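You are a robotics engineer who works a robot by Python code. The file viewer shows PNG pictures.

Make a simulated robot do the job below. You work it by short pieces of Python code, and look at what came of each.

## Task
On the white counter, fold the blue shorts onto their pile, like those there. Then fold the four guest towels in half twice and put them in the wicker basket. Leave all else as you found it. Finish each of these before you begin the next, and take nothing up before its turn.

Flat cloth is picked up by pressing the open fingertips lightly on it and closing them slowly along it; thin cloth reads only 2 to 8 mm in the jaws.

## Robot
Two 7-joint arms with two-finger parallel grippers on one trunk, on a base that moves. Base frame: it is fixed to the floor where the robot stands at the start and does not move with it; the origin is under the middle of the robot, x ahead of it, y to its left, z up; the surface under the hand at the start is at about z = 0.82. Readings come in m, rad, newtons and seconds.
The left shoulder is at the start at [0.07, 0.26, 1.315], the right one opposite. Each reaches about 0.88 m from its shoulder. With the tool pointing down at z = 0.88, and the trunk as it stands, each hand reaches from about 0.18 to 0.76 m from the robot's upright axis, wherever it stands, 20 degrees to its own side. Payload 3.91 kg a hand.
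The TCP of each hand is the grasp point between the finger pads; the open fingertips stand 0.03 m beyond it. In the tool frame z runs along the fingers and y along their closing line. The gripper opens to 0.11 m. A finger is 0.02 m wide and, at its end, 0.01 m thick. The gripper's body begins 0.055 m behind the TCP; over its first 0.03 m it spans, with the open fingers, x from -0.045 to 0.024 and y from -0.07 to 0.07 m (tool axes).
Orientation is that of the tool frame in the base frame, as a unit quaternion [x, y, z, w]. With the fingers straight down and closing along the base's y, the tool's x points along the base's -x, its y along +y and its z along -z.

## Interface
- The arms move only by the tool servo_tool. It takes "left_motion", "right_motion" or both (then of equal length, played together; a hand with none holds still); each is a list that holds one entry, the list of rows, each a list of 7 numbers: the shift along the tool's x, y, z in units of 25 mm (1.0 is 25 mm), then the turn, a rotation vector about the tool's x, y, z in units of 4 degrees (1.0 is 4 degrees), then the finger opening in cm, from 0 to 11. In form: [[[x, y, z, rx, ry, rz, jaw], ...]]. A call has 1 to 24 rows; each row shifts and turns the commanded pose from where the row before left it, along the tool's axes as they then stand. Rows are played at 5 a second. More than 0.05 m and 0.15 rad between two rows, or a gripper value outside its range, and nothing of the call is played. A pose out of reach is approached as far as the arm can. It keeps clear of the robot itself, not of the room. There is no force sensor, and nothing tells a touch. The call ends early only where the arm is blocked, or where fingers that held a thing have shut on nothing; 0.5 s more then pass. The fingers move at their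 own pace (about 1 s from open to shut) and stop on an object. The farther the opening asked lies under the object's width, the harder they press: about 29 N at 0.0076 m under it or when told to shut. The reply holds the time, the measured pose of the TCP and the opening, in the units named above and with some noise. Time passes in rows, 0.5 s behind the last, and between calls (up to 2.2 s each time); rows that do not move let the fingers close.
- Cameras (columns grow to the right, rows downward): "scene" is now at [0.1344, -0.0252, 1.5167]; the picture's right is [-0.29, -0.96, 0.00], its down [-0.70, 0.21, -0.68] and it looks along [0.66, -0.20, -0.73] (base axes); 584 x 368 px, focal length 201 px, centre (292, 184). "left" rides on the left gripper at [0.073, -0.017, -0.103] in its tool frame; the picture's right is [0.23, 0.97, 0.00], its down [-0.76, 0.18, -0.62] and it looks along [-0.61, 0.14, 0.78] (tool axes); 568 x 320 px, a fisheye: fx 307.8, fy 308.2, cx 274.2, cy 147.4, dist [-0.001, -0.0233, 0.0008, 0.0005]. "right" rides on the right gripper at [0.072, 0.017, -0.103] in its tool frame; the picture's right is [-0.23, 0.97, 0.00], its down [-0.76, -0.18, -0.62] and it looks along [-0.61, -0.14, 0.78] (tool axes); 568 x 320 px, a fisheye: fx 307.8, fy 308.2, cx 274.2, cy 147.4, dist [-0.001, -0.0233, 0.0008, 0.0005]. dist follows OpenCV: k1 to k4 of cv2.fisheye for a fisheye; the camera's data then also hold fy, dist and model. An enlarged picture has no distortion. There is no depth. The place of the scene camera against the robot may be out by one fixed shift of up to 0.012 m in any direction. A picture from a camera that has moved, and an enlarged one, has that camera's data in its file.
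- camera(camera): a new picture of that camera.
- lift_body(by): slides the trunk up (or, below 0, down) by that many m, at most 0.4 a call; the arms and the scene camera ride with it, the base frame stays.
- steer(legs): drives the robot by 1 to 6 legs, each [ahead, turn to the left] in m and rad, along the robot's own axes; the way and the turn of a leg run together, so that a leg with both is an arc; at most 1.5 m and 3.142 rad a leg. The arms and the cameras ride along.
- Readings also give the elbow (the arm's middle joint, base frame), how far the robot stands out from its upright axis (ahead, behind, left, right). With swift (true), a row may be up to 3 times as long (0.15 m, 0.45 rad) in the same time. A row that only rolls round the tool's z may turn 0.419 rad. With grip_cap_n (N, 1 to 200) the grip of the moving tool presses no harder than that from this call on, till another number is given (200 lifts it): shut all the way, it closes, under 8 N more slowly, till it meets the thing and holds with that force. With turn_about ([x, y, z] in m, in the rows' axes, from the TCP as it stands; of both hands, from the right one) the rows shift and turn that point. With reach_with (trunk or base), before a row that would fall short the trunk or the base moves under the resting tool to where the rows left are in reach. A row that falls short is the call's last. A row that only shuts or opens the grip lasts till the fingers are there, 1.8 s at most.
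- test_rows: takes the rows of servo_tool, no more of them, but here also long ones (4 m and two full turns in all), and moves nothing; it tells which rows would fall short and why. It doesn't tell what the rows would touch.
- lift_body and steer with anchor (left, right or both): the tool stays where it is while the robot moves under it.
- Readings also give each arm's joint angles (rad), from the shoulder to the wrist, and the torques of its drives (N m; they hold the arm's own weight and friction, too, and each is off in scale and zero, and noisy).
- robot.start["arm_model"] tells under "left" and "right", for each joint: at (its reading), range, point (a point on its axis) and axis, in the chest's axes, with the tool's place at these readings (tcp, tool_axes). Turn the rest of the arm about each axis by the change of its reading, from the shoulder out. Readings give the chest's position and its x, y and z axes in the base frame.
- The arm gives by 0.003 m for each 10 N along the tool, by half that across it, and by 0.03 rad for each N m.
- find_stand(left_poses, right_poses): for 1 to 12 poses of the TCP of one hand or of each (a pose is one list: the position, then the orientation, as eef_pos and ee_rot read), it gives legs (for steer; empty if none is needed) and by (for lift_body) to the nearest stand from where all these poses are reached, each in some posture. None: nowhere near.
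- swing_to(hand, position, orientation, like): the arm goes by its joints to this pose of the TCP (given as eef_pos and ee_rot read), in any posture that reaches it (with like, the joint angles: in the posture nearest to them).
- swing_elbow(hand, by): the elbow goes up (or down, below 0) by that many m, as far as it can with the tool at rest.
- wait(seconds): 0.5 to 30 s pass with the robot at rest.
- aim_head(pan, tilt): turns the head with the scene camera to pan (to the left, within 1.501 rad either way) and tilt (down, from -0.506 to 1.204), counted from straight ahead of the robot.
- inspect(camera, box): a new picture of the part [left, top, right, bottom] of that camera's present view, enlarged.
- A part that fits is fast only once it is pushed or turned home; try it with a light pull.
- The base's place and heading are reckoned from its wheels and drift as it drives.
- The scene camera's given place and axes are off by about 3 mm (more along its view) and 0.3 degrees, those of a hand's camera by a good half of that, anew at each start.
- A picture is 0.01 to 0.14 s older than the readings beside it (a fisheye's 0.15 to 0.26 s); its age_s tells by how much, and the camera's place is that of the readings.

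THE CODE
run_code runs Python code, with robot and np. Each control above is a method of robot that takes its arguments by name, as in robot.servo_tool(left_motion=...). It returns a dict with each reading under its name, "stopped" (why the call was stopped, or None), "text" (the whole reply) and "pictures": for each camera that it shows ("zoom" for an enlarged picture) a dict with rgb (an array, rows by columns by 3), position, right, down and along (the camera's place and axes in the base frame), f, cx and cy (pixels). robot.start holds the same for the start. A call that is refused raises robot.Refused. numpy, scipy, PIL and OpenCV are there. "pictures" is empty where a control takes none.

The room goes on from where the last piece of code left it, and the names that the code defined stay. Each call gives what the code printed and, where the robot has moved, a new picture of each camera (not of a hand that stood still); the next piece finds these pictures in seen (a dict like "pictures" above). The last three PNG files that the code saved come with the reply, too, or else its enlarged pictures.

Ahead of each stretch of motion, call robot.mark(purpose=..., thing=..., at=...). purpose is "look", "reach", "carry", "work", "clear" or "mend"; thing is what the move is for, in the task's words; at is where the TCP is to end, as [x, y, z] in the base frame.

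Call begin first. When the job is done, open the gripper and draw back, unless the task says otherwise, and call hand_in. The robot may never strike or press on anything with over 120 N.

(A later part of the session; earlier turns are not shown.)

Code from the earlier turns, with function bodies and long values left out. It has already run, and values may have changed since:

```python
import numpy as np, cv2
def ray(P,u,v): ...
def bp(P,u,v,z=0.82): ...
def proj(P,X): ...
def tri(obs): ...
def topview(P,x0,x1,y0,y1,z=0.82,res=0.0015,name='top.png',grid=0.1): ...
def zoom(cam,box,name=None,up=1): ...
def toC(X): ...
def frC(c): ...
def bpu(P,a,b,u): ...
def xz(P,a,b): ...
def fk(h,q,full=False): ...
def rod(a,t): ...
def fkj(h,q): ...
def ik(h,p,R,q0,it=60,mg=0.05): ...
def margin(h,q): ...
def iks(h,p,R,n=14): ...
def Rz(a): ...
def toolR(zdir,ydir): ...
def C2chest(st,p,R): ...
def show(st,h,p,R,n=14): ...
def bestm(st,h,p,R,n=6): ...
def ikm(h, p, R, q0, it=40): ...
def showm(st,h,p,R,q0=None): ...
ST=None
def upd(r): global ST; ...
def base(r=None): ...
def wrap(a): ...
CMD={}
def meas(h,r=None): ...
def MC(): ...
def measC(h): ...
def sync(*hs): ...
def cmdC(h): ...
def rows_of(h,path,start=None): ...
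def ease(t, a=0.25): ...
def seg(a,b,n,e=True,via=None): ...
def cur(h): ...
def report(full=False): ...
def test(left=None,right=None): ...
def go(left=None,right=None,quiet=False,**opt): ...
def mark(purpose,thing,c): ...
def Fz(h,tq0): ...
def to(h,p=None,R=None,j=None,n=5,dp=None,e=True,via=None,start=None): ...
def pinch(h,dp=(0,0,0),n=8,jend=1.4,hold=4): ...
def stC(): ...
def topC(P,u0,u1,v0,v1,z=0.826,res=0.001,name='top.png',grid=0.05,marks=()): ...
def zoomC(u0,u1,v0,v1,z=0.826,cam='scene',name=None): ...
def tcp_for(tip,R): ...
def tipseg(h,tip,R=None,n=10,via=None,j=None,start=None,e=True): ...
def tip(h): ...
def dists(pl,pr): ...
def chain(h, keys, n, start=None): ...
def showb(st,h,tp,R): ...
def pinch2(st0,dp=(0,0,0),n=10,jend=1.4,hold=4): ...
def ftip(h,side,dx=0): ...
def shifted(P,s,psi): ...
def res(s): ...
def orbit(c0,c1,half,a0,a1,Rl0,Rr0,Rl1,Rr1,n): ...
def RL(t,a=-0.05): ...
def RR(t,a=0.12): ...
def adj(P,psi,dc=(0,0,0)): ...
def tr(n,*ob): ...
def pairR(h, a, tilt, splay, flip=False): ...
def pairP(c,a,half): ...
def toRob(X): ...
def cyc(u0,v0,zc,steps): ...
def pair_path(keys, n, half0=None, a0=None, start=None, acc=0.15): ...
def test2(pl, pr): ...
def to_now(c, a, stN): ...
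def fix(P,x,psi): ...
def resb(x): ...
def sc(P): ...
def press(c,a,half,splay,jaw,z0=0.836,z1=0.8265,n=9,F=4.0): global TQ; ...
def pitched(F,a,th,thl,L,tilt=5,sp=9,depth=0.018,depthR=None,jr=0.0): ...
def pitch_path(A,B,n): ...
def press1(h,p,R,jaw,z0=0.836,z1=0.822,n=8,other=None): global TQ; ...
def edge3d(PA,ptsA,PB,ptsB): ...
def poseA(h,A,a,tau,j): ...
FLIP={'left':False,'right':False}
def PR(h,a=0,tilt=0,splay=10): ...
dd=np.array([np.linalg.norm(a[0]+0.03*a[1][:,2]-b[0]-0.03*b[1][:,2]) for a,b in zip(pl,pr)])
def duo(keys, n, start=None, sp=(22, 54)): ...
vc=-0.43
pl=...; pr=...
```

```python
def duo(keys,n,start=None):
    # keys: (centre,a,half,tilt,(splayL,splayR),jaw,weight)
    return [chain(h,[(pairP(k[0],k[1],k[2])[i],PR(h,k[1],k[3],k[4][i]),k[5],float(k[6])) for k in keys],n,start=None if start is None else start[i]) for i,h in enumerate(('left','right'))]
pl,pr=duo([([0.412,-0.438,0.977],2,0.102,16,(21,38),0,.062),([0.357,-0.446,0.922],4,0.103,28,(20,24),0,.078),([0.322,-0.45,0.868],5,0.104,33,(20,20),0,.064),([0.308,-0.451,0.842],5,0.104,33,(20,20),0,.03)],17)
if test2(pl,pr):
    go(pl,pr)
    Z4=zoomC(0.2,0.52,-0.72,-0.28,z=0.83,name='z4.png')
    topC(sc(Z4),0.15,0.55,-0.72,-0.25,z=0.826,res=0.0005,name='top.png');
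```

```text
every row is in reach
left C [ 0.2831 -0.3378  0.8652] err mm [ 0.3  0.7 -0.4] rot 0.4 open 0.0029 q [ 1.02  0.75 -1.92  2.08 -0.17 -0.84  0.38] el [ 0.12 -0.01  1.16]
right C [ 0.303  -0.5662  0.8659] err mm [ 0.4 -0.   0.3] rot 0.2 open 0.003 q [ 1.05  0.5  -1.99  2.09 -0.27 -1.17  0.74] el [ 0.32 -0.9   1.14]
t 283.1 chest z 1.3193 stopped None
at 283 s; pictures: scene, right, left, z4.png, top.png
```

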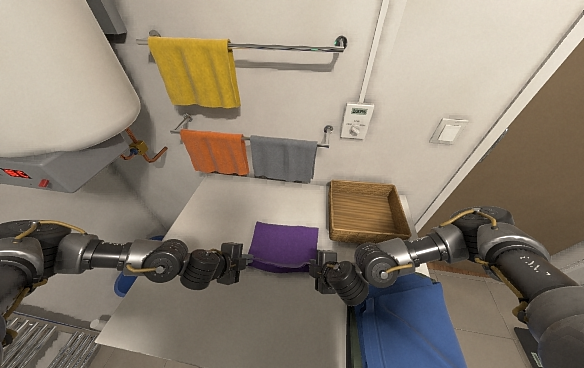

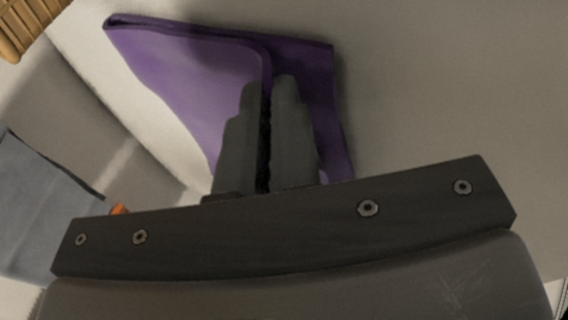

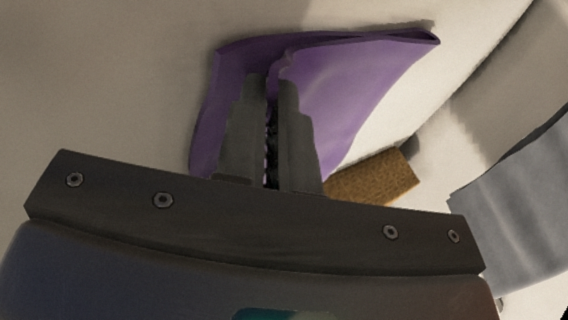

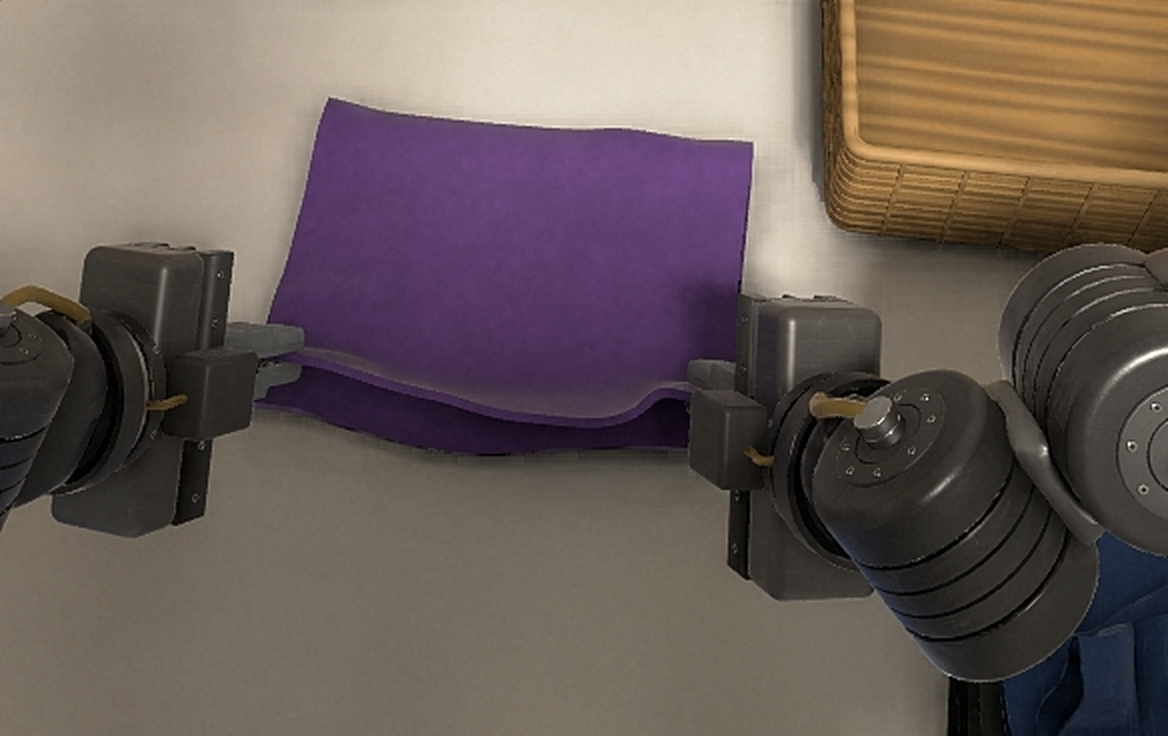

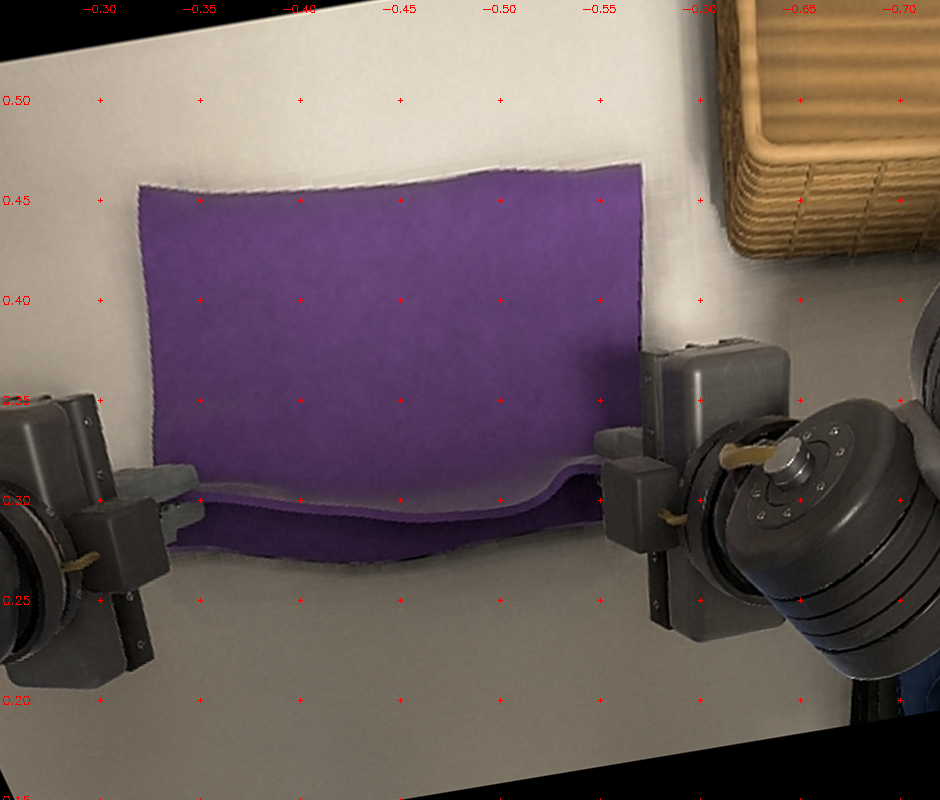

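```python
mark('clear','purple guest towel',[0.36,-0.45,0.93])
PL=[];PRr=[]
for h,L in (('left',PL),('right',PRr)):
    c=cur(h);z=c[1][:,2]
    L+=to(h,dp=[0.008,0.0005,0.001],n=2)
    b=L[-1][0]
    L+=[(b-0.002*z,c[1],1.6),(b-0.005*z,c[1],1.6),(b-0.015*z,c[1],1.6),(b-0.032*z,c[1],1.7),(b-0.05*z,c[1],2.0)]
FLIP['left']=True
PL+=chain('left',[([0.262,-0.37,0.915],PR('left',150,-5,8),3.5),([0.272,-0.45,0.895],PR('left',93,0,16),5.0)],14,start=PL[-1])
PRr+=chain('right',[([0.335,-0.55,0.94],PR('right',30,10,15),3.5),([0.45,-0.447,0.895],PR('right',93,0,11),5.0)],14,start=PRr[-1])
print(np.round([np.linalg.norm(a[0]-b[0]) for a,b in zip(PL,PRr)],3))
if test2(PL,PRr):
    go(PL,PRr)
    Z4=zoomC(0.2,0.52,-0.62,-0.28,z=0.83,name='z4.png')
    topC(sc(Z4),0.15,0.55,-0.62,-0.25,z=0.826,res=0.0005,name='top.png');
```

```text
[0.229 0.229 0.23  0.232 0.239 0.25  0.263 0.261 0.254 0.244 0.232 0.218 0.204 0.192 0.183 0.175 0.172 0.173 0.18  0.188 0.192]
every row is in reach
Traceback (most recent call last):
  File "code112", line 13, in <module>
    go(PL,PRr)
    ~~^^^^^^^^
  File "code14", line 49, in go
    assert np.linalg.norm(rr[:,3:6],axis=1).max()*d(4)<0.1499,('turn',h,np.linalg.norm(rr[:,3:6],axis=1).max()*d(4))
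           ^^^^^^^^^^^^^^^^^^^^^^^^^^^^^^^^^^^^^^^^^^^^^^^^^^
AssertionError: ('turn', 'left', np.float64(0.15113570455497014))
at 283 s; pictures: scene
```

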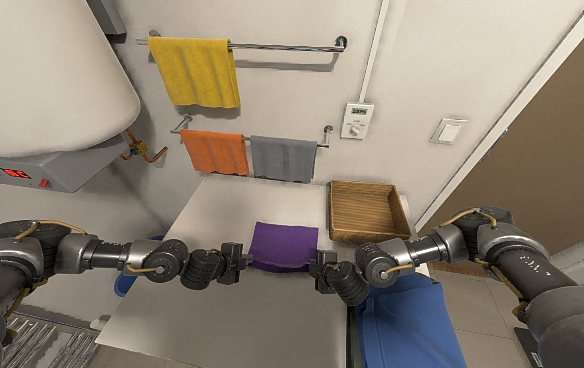

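```python
FLIP['left']=False
st=stC();qL=np.array(ST['left_joint angles'])
PL=PL[:7];PRr=PRr[:7]
PL+=chain('left',[([0.262,-0.37,0.915],PR('left',35,8,16),3.5),([0.272,-0.45,0.895],PR('left',93,0,16),5.0)],15,start=PL[-1])
PRr+=chain('right',[([0.335,-0.55,0.94],PR('right',30,10,15),3.5),([0.45,-0.447,0.895],PR('right',93,0,11),5.0)],15,start=PRr[-1])
q=qL
for p,R,j in PL[6::2]:
    q,e,pts=ikm('left',*C2chest(st,p,R),q,it=20);print(np.round(q,2),round(e,4))
for nm,c,a,tl,sp in [('press',[0.28,-0.45,0.826],93,0,16),('lift',[0.28,-0.45,1.0],93,0,11),('orbit',[0.4,-0.37,1.02],0,10,11),('rail',[0.603,-0.317,1.12],0,36,8)]:
    R=PR('left',a,tl,sp);q,e,pts=ikm('left',*C2chest(st,np.array(c)-0.03*R[:,2],R),q,it=40);print(nm,np.round(q,2),round(e,4))
test2(PL,PRr)
```

```text
[ 0.72  0.85 -1.37  2.23 -0.58 -0.91  0.4 ] 0.0001
[ 0.95  0.79 -1.58  2.26 -0.74 -0.95  0.82] 0.0
[ 1.37  0.55 -1.98  2.3  -0.97 -0.87  1.68] 0.0002
[ 1.52  0.39 -2.07  2.27 -1.02 -0.66  2.12] 0.0002
[ 1.55  0.27 -2.1   2.25 -1.07 -0.65  2.53] 0.0002
[ 1.52  0.17 -2.05  2.22 -1.21 -0.64  2.93] 0.0
[ 1.27  0.23 -1.74  2.08 -1.45 -0.64  2.98] 0.0289
[ 1.15  0.23 -1.62  1.93 -1.45 -0.68  2.98] 0.0551
press [ 1.    0.16 -1.63  1.77 -1.45 -0.84  2.98] 0.0205
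lift [ 1.47  0.21 -1.6   1.91 -1.45 -0.2   2.98] 0.0827
orbit [ 1.78  0.37 -1.96  1.83 -0.98  0.    1.26] 0.0
rail [ 1.75  0.35 -1.78  1.32 -0.93 -0.15  0.76] 0.0002
left hand would fall short: row 18, 19, 20, 21 (row 18: joint 5, 7 at its end (1 is at the shoulder); short by 0.005 m and 0.052 rad; another posture of the arm reaches the last pose; with reach_with the robot looks for a place from which the rows are in reach)
at 283 s; pictures: scene
```

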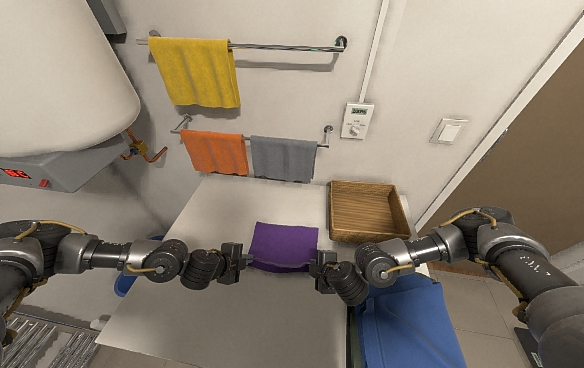

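```python
FLIP['left']=True
PL=PL[:7];PRr=PRr[:7]
PL+=chain('left',[([0.262,-0.37,0.915],PR('left',150,-5,8),3.5),([0.272,-0.45,0.895],PR('left',93,0,16),5.0)],16,start=PL[-1])
PRr+=chain('right',[([0.335,-0.55,0.94],PR('right',30,10,15),3.5),([0.45,-0.447,0.895],PR('right',93,0,11),5.0)],16,start=PRr[-1])
if test2(PL,PRr):
    go(PL,PRr)
    Z4=zoomC(0.2,0.52,-0.62,-0.28,z=0.83,name='z4.png')
    topC(sc(Z4),0.15,0.55,-0.62,-0.25,z=0.826,res=0.0005,name='top.png');
```

```text
every row is in reach
left C [ 0.2639 -0.4501  0.9241] err mm [0.2 0.3 0.3] rot 0.1 open 0.05 q [ 1.56 -0.07 -2.14  2.05 -1.17 -0.52  0.41] el [ 0.29 -0.27  1.3 ]
right C [ 0.4555 -0.4461  0.9254] err mm [-0.2  0.6  1. ] rot 0.2 open 0.049 q [ 1.46 -0.36 -2.36  0.54 -1.13  0.74 -0.41] el [ 0.31 -0.59  1.26]
t 288.2 chest z 1.3209 stopped None
at 288 s; pictures: scene, right, left, z4.png, top.png
```

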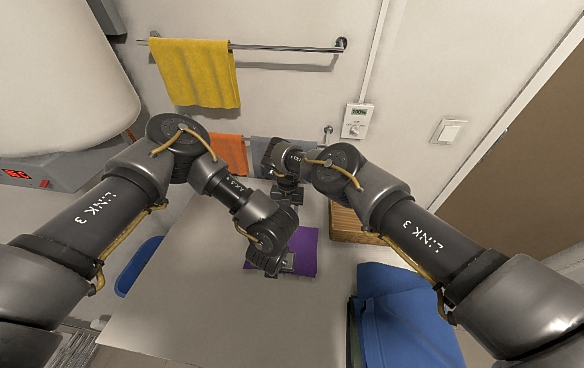

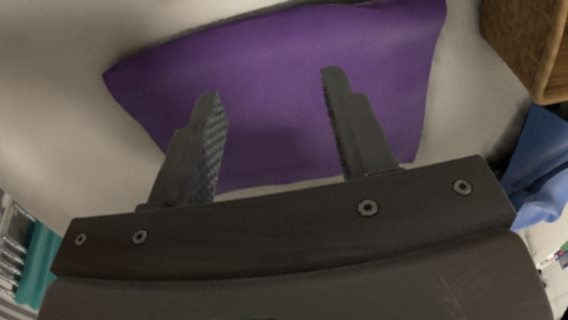

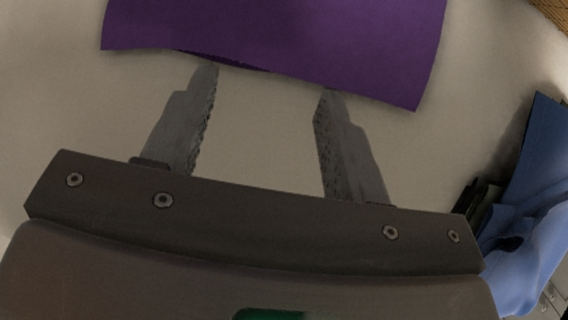

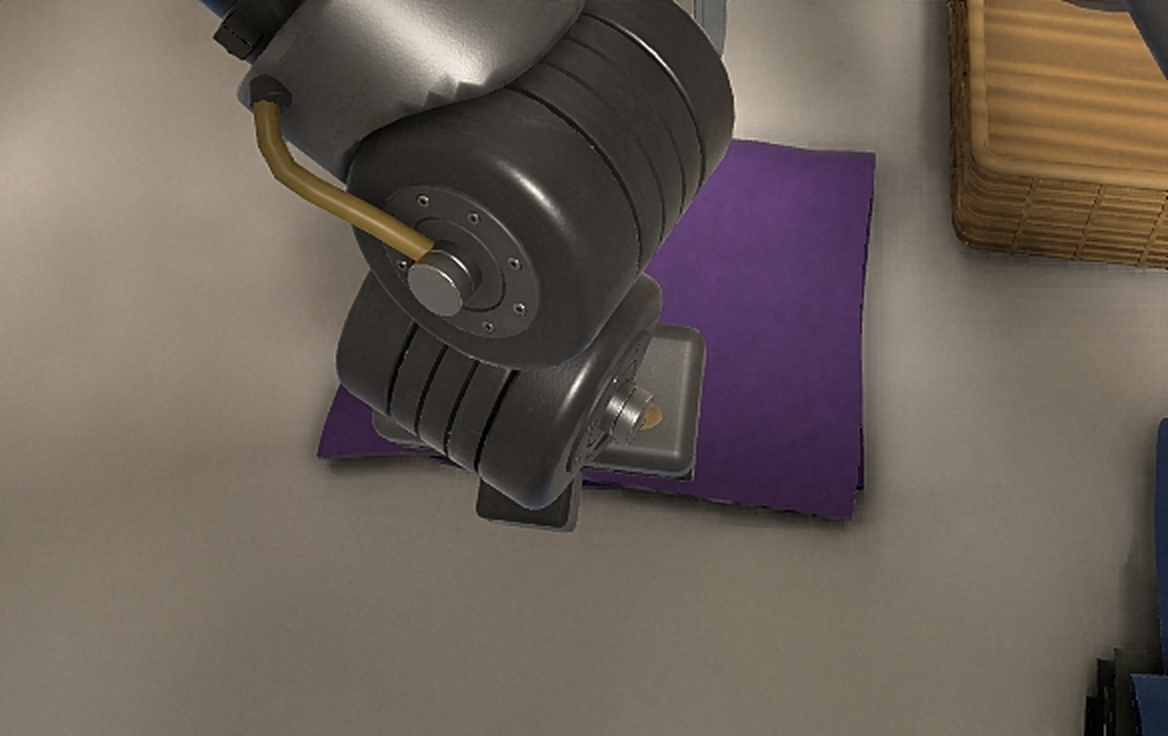

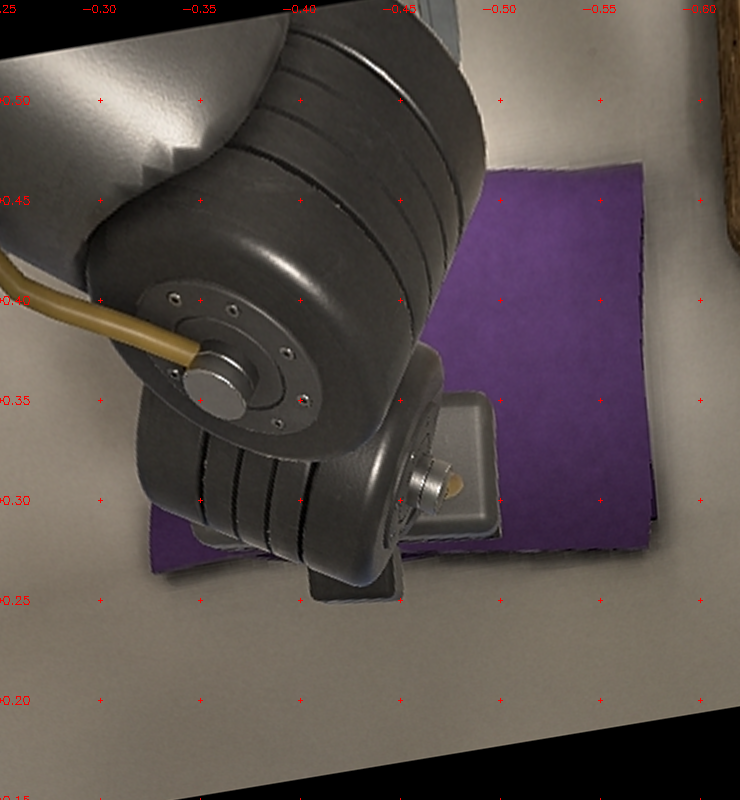

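```python
Z7=zoom('left',[90,0,440,150],'z7.png',2)
Pl=robot.camera(camera='left')['pictures']['left'];Pr=robot.camera(camera='right')['pictures']['right']
Z7c=zoom('left',[160,20,350,120],'z7c.png',2)
topC(Z7,0.23,0.33,-0.60,-0.30,z=0.8265,res=0.00025,name='tl.png',grid=0.02);
topC(Pr,0.23,0.50,-0.60,-0.30,z=0.828,res=0.0004,name='tr.png',grid=0.05);
```

```text
at 288 s; pictures: z7c.png, tl.png, tr.png
```

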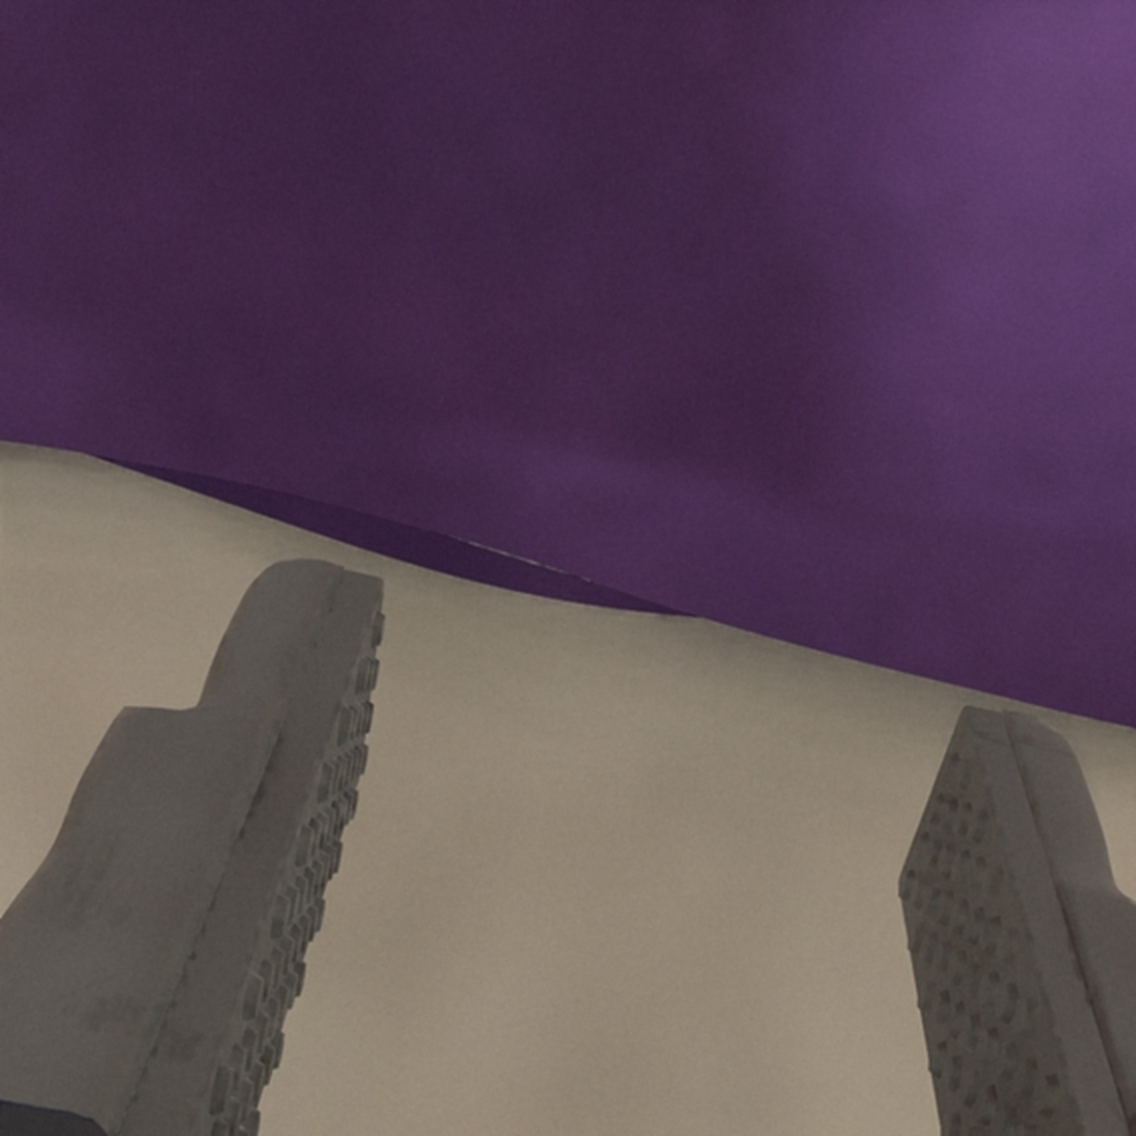

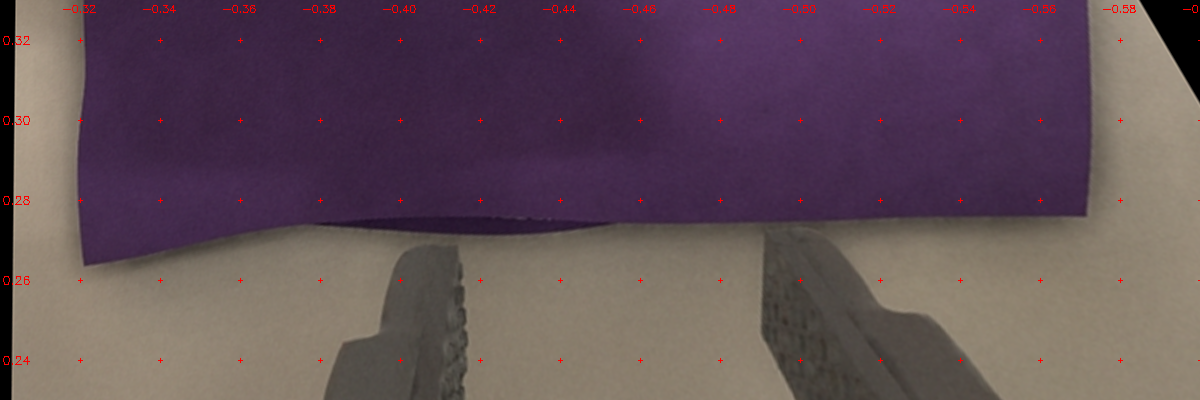

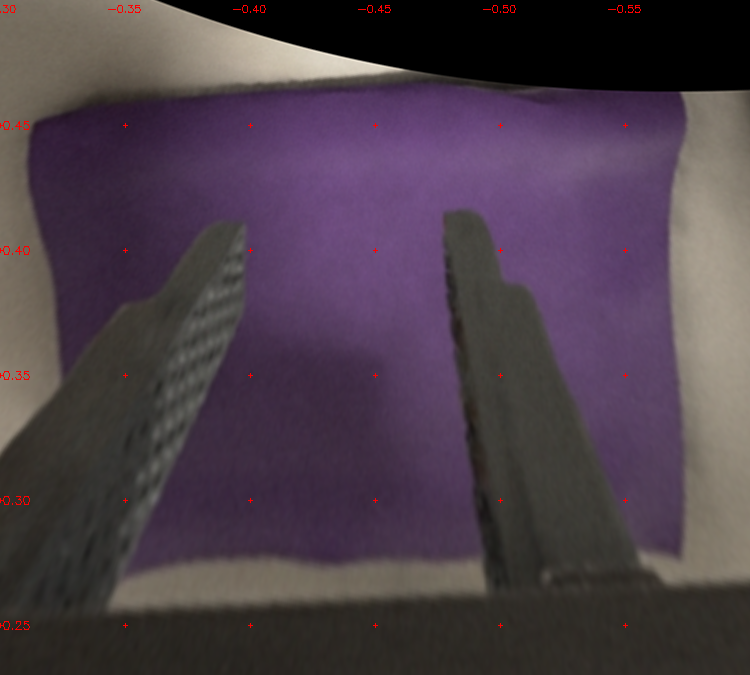

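```python
mark('work','purple guest towel',[0.425,-0.447,0.856])
Rf=PR('right',93,0,6)
p1=tipseg('right',[0.408,-0.447,0.836],Rf,n=7,j=9.0,via=[0.415,-0.447,0.885])
p2=to('right',dp=[0,0,-0.0095],n=3,start=p1[-1]);p3=to('right',dp=[0.017,0.001,0],n=5,start=p2[-1])
Re=PR('right',93,0,11);p4=tipseg('right',[0.452,-0.445,0.824],Re,n=2,j=5,start=p3[-1])
t=test(right=p1+p2+p3+p4)
if 'every row' in t['text']:
    go(right=p1,quiet=True);TQ={k:np.array(ST[k+'_joint torques']) for k in CMD};e0=measC('right')[0][2]-cmdC('right')[0][2]
    go(right=p2+p3);print(Fz('right',TQ['right']),'give',1000*(measC('right')[0][2]-cmdC('right')[0][2]-e0))
    Z7=zoom('left',[90,0,440,150],None,2)
    topC(Z7,0.23,0.33,-0.60,-0.30,z=0.8265,res=0.00025,name='tl.png',grid=0.02);
    Z4=zoomC(0.2,0.52,-0.62,-0.28,z=0.83)
    topC(sc(Z4),0.15,0.55,-0.62,-0.25,z=0.826,res=0.0005,name='top.png');
```

```text
right hand would fall short: row 17 (row 17: joint 2, 3 at its end (1 is at the shoulder); short by 0.009 m and 0.017 rad; another posture of the arm reaches the last pose; with reach_with the robot looks for a place from which the rows are in reach)
at 288 s; pictures: scene
```

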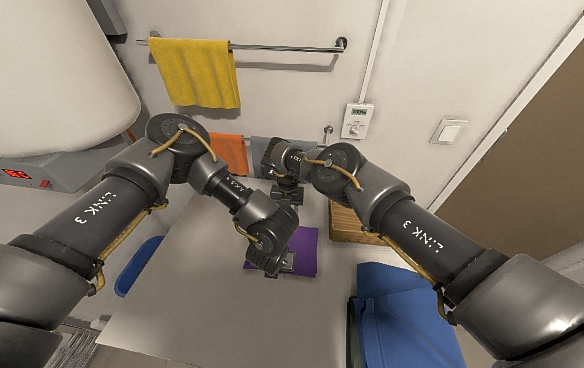

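```python
Rf=PR('right',93,0,2)
p1=tipseg('right',[0.408,-0.447,0.836],Rf,n=7,j=9.0,via=[0.415,-0.447,0.885])
p2=to('right',dp=[0,0,-0.0098],n=3,start=p1[-1]);p3=to('right',dp=[0.017,0.001,0],n=5,start=p2[-1])
Re=PR('right',93,0,2);p4=tipseg('right',[0.454,-0.445,0.824],Re,n=2,j=5,start=p3[-1])
t=test(right=p1+p2+p3+p4)
if 'every row' in t['text']:
    go(right=p1,quiet=True);TQ={k:np.array(ST[k+'_joint torques']) for k in CMD};e0=measC('right')[0][2]-cmdC('right')[0][2]
    go(right=p2+p3);print(Fz('right',TQ['right']),'give',1000*(measC('right')[0][2]-cmdC('right')[0][2]-e0))
    Z7=zoom('left',[90,0,440,150],None,2)
    topC(Z7,0.23,0.33,-0.60,-0.30,z=0.8265,res=0.00025,name='tl.png',grid=0.02);
    Z4=zoomC(0.2,0.52,-0.62,-0.28,z=0.83)
    topC(sc(Z4),0.15,0.55,-0.62,-0.25,z=0.826,res=0.0005,name='top.png');
```

```text
every row is in reach
left C [ 0.2636 -0.4499  0.9244] err mm [-0.2  0.6  0.6] rot 0.2 open 0.05 q [ 1.56 -0.07 -2.14  2.05 -1.17 -0.52  0.41] el [ 0.29 -0.27  1.3 ]
right C [ 0.4251 -0.4456  0.858 ] err mm [-0.9  0.4  1.8] rot 0.2 open 0.0882 q [ 1.37 -0.24 -2.13  0.84 -1.06  0.21 -0.27] el [ 0.33 -0.63  1.23]
t 292.4 chest z 1.3209 stopped None
[-2.0333 -0.1723  3.1921] give 1.7000000000000348
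at 292 s; pictures: scene, right, tl.png, top.png
```

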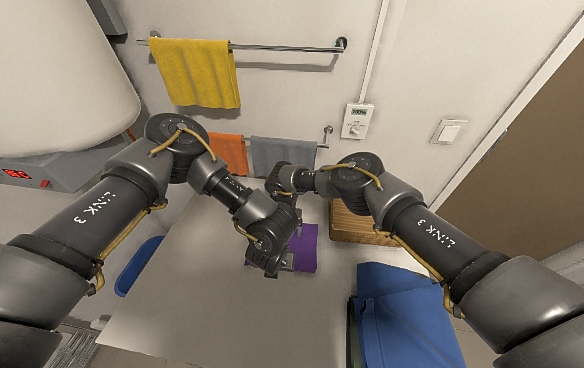

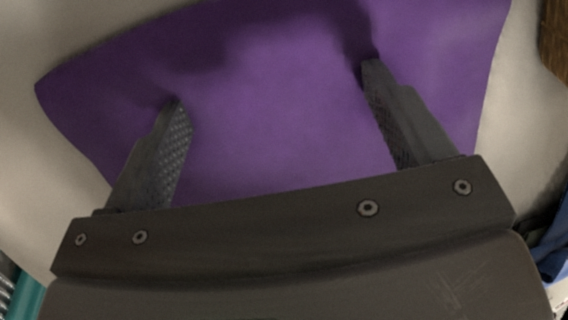

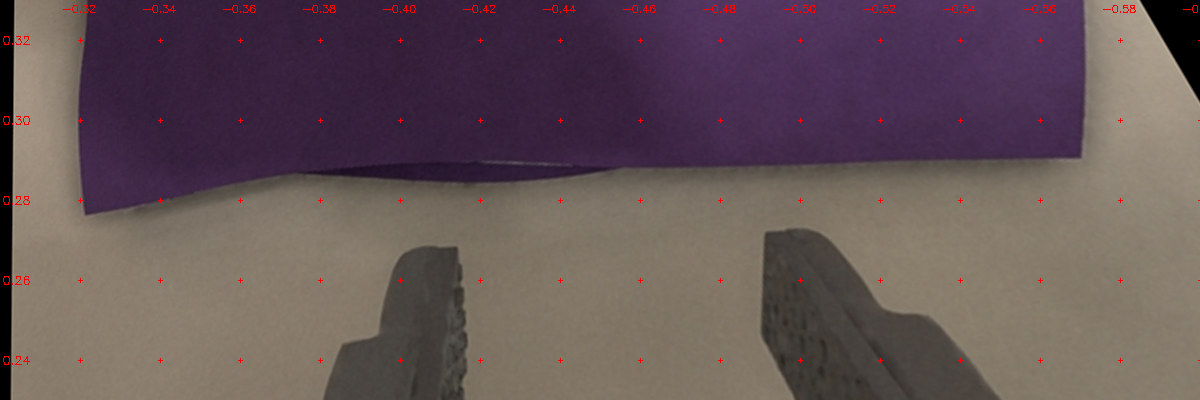

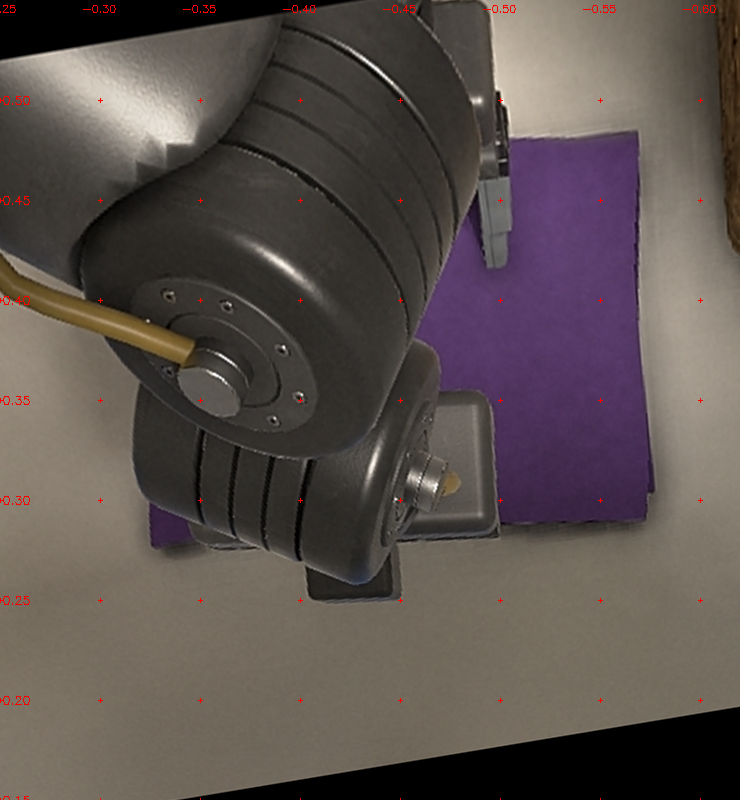

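```python
mark('reach','purple guest towel',[0.38,-0.446,0.856])
Rl=PR('left',92,0,5);Rr=PR('right',92,0,2)
pl=tipseg('left',[0.307,-0.448,0.838],Rl,n=8,j=5,via=[0.307,-0.448,0.885])
pr=chain('right',[([0.430,-0.4455,0.842],Rr,8.0),([0.452,-0.444,0.846],Rr,5.5),([0.457,-0.4435,0.838],Rr,5.0)],8)
pl2=to('left',dp=[0,0,-0.0122],n=3,start=pl[-1]);pr2=to('right',dp=[0,0,-0.0122],n=3,start=pr[-1])
if test2(pl+pl2,pr+pr2):
    go(pl,pr,quiet=True);TQ={k:np.array(ST[k+'_joint torques']) for k in CMD};e0={h:measC(h)[0][2]-cmdC(h)[0][2] for h in CMD}
    go(pl2,pr2);print([Fz(h,TQ[h]) for h in CMD],[round(1000*(measC(h)[0][2]-cmdC(h)[0][2]-e0[h]),1) for h in CMD])
```

```text
every row is in reach
left C [ 0.3044 -0.448   0.858 ] err mm [-0.   0.1  2.3] rot 0.2 open 0.05 q [ 1.43 -0.   -2.15  1.68 -1.   -0.28 -0.04] el [ 0.28 -0.25  1.25]
right C [ 0.4579 -0.4431  0.8582] err mm [-0.1  0.3  2.4] rot 0.2 open 0.049 q [ 1.33 -0.34 -2.26  0.53 -1.05  0.42 -0.38] el [ 0.3  -0.6   1.22]
t 295.6 chest z 1.3211 stopped None
[array([-0.5693, -0.7942,  5.9222]), array([-0.9547, -1.2398,  4.5189])] [np.float64(2.4), np.float64(1.5)]
at 296 s; pictures: scene, right, left
```

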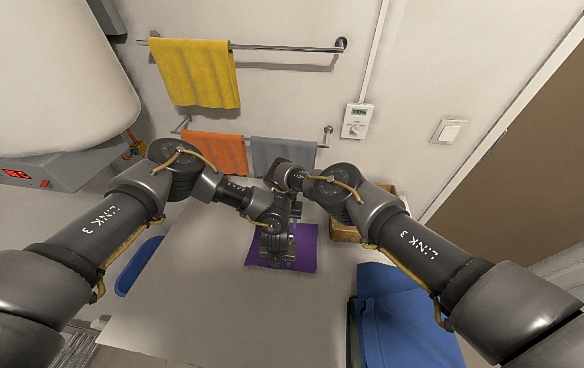

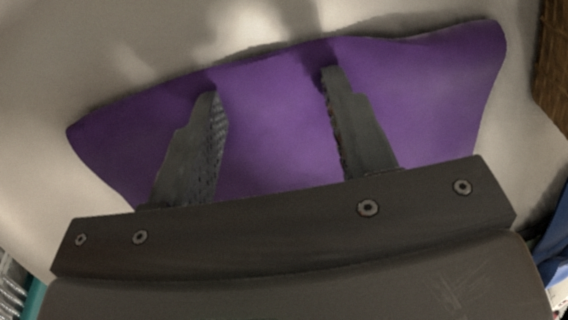

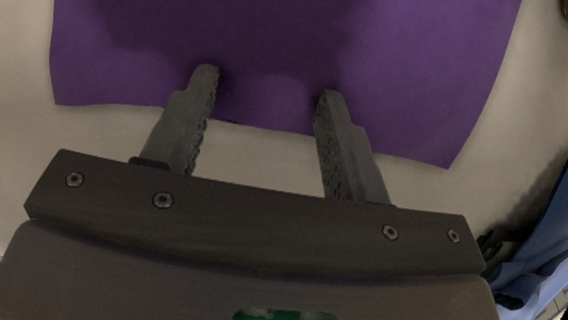

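```python
mark('work','purple guest towel',[0.38,-0.446,0.858])
go(pinch2(cur('left'),dp=[0,0,0.0],n=11,jend=1.5,hold=3),pinch2(cur('right'),dp=[0,0,0.0],n=11,jend=1.5,hold=3))
Z7=zoom('left',[170,20,370,190],'z7.png',2)
Z8=zoom('right',[170,0,370,170],'z8.png',2)
Z4=zoomC(0.22,0.40,-0.56,-0.34,z=0.83,name='z4.png')
```

```text
left C [ 0.3045 -0.4481  0.859 ] err mm [ 0.1 -0.   3.3] rot 0.3 open 0.0084 q [ 1.43  0.   -2.14  1.68 -1.   -0.29 -0.05] el [ 0.28 -0.25  1.25]
right C [ 0.4576 -0.4434  0.8589] err mm [-0.5  0.   3.1] rot 0.3 open 0.0106 q [ 1.33 -0.34 -2.26  0.54 -1.05  0.4  -0.38] el [ 0.31 -0.6   1.22]
t 301.3 chest z 1.3209 stopped None
at 301 s; pictures: scene, right, left, z7.png, z8.png, z4.png
```

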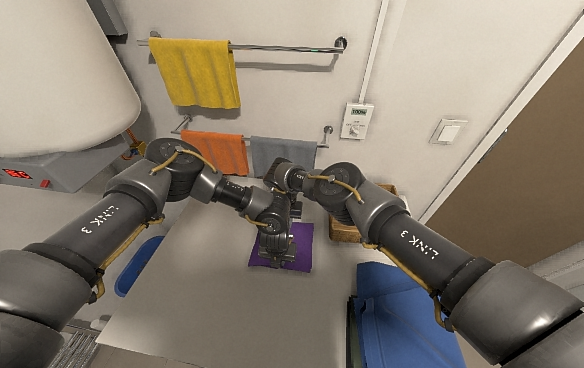

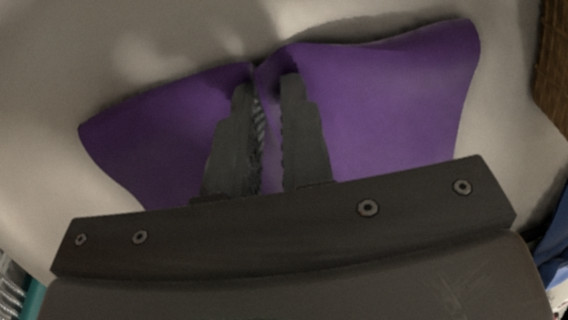

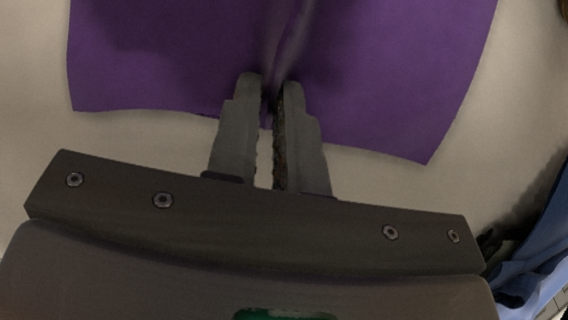

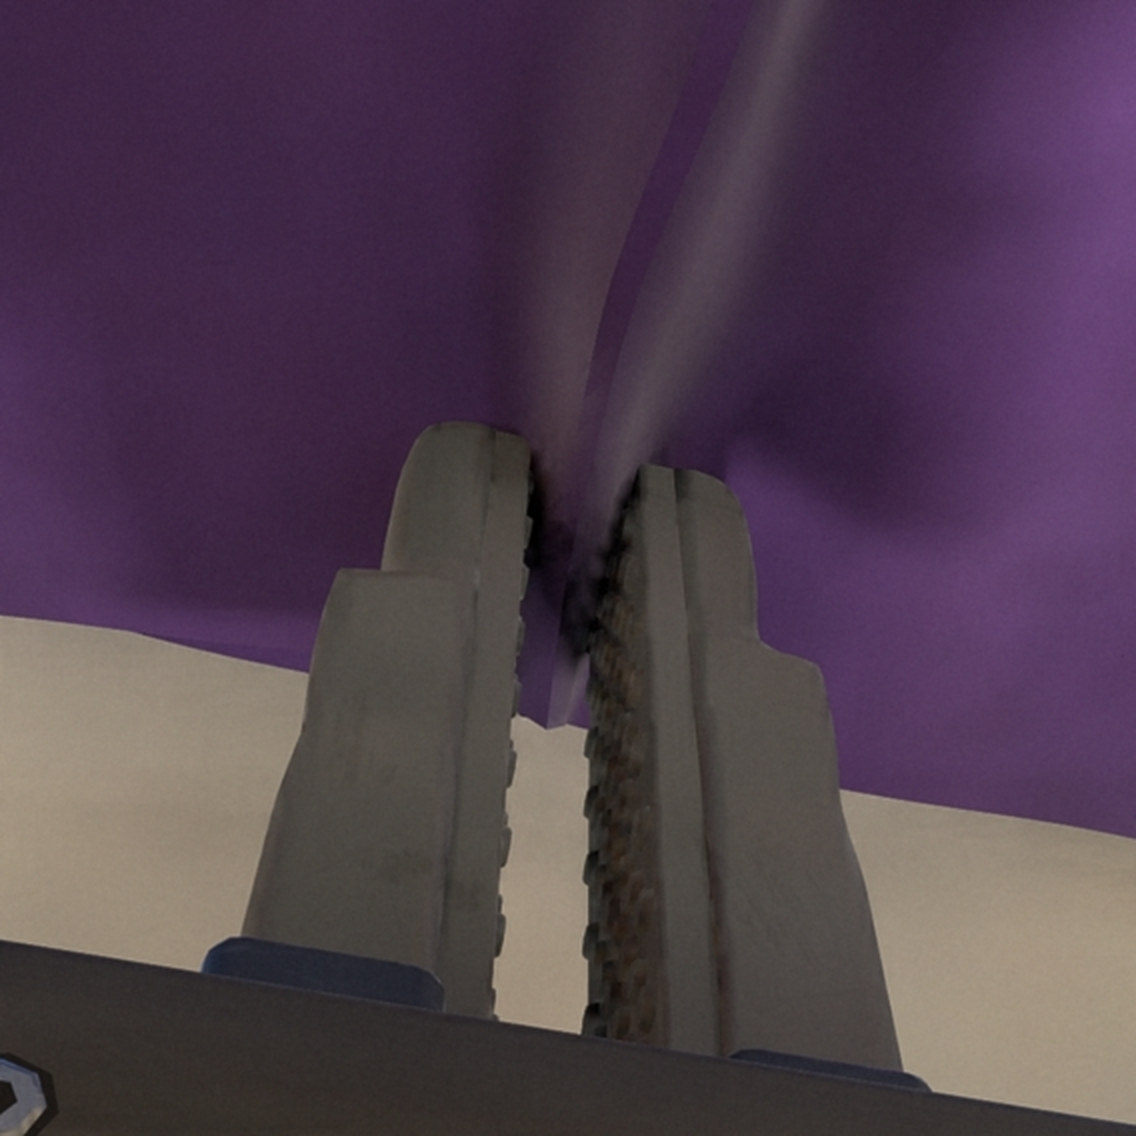

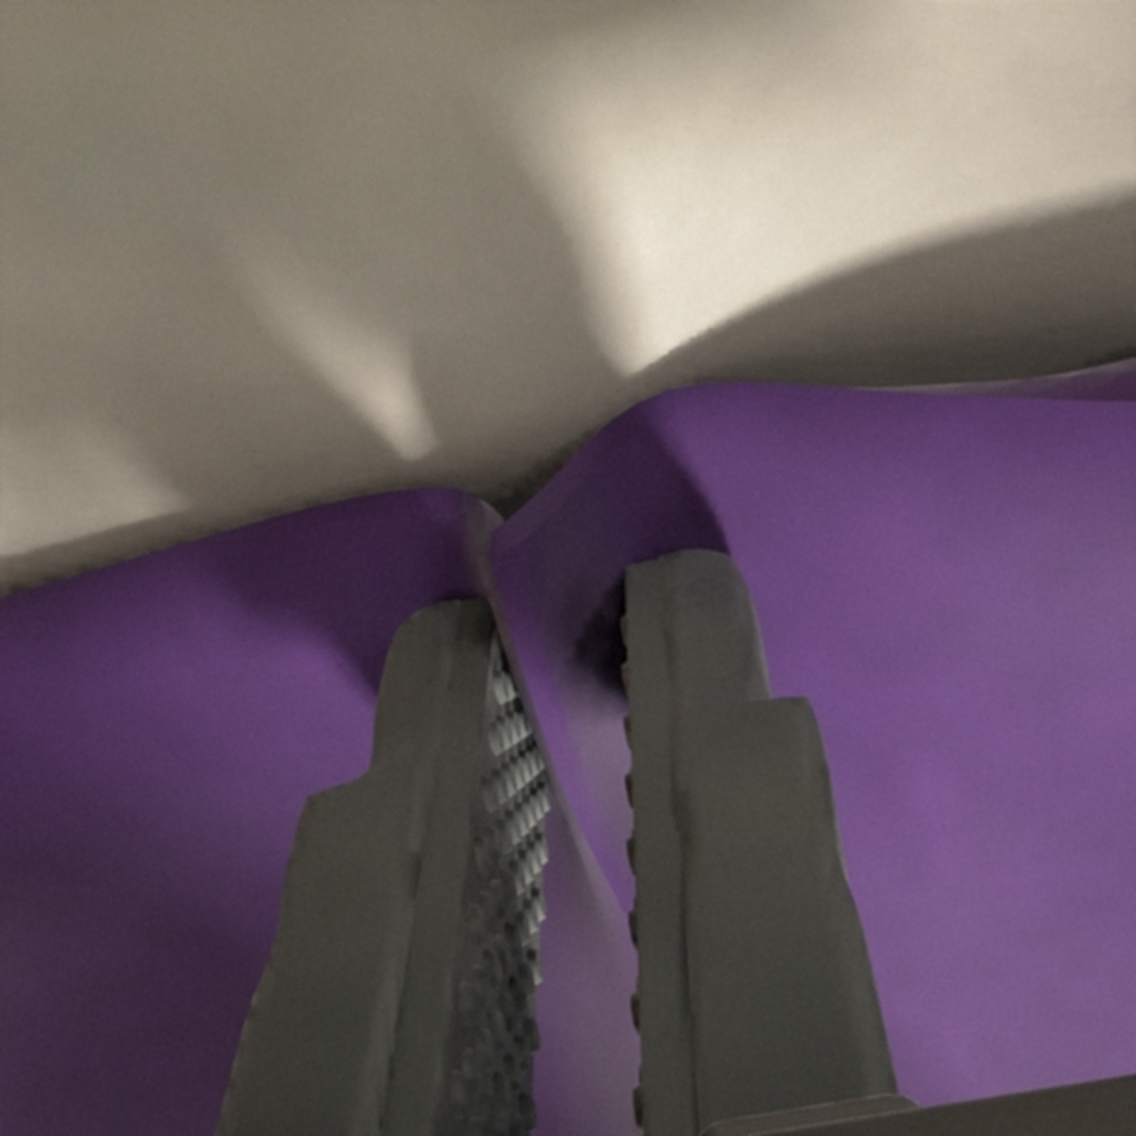

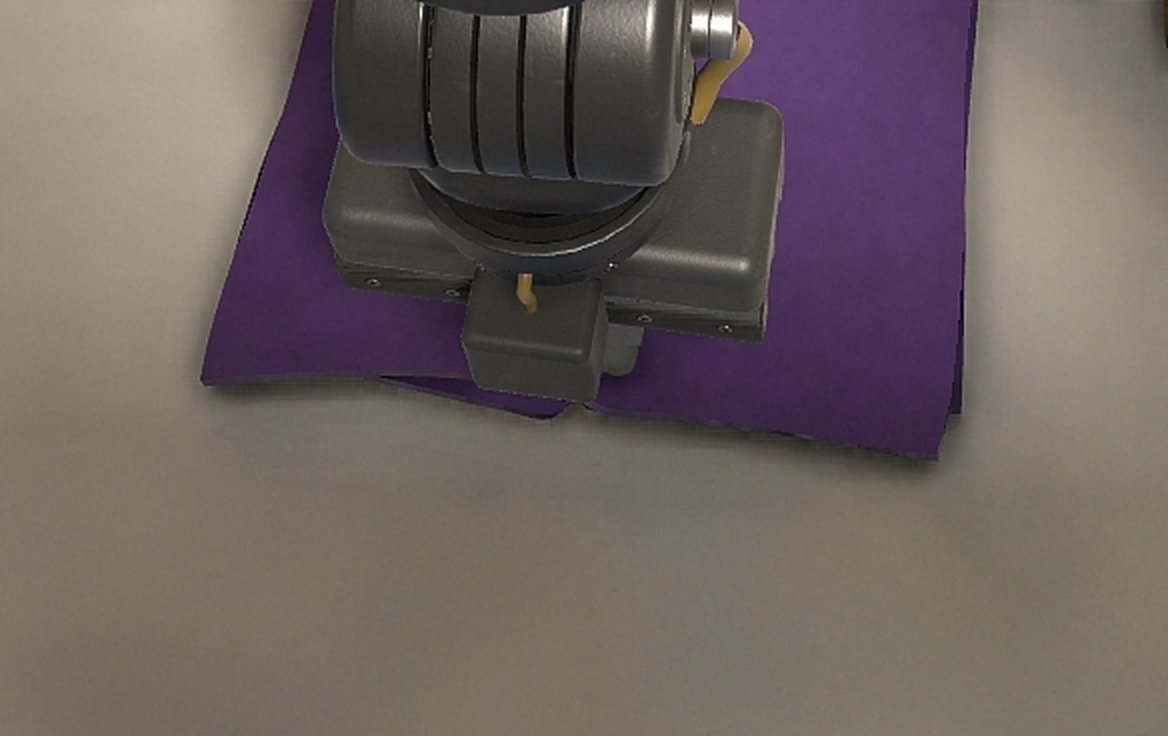

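```python
mark('work','purple guest towel',[0.42,-0.47,1.08])
hf=np.linalg.norm((tip('left')-tip('right'))[:2])/2;print(hf)
pl,pr=duo([([0.382,-0.446,0.875],92,hf,0,(5,2),0,.06),([0.384,-0.448,0.965],88,hf,0,(6,3),0,.09),([0.40,-0.456,1.025],60,hf,4,(7,5),0,.12),([0.42,-0.47,1.05],27.5,hf,12,(7,5),0,.12)],24)
if test2(pl,pr):
    go(pl,pr)
    Z4=zoomC(0.30,0.52,-0.60,-0.34,z=0.98,name='z4.png')
    Z8=zoom('right',[150,0,390,170],'z8.png',2)
```

```text
0.07474225165225434
every row is in reach
left C [ 0.3786 -0.4038  1.079 ] err mm [ 0.3 -0.5 -0.1] rot 0.2 open 0.0076 q [ 1.94  0.15 -2.04  1.91 -1.05 -0.03 -1.11] el [ 0.26 -0.2   1.44]
right C [ 0.4505 -0.5407  1.08  ] err mm [0.3 0.8 0.8] rot 0.4 open 0.0082 q [ 1.74  0.29 -1.77  1.7  -1.23 -0.    1.09] el [ 0.38 -0.82  1.38]
t 306.5 chest z 1.3191 stopped None
at 307 s; pictures: scene, right, left, z4.png, z8.png
```

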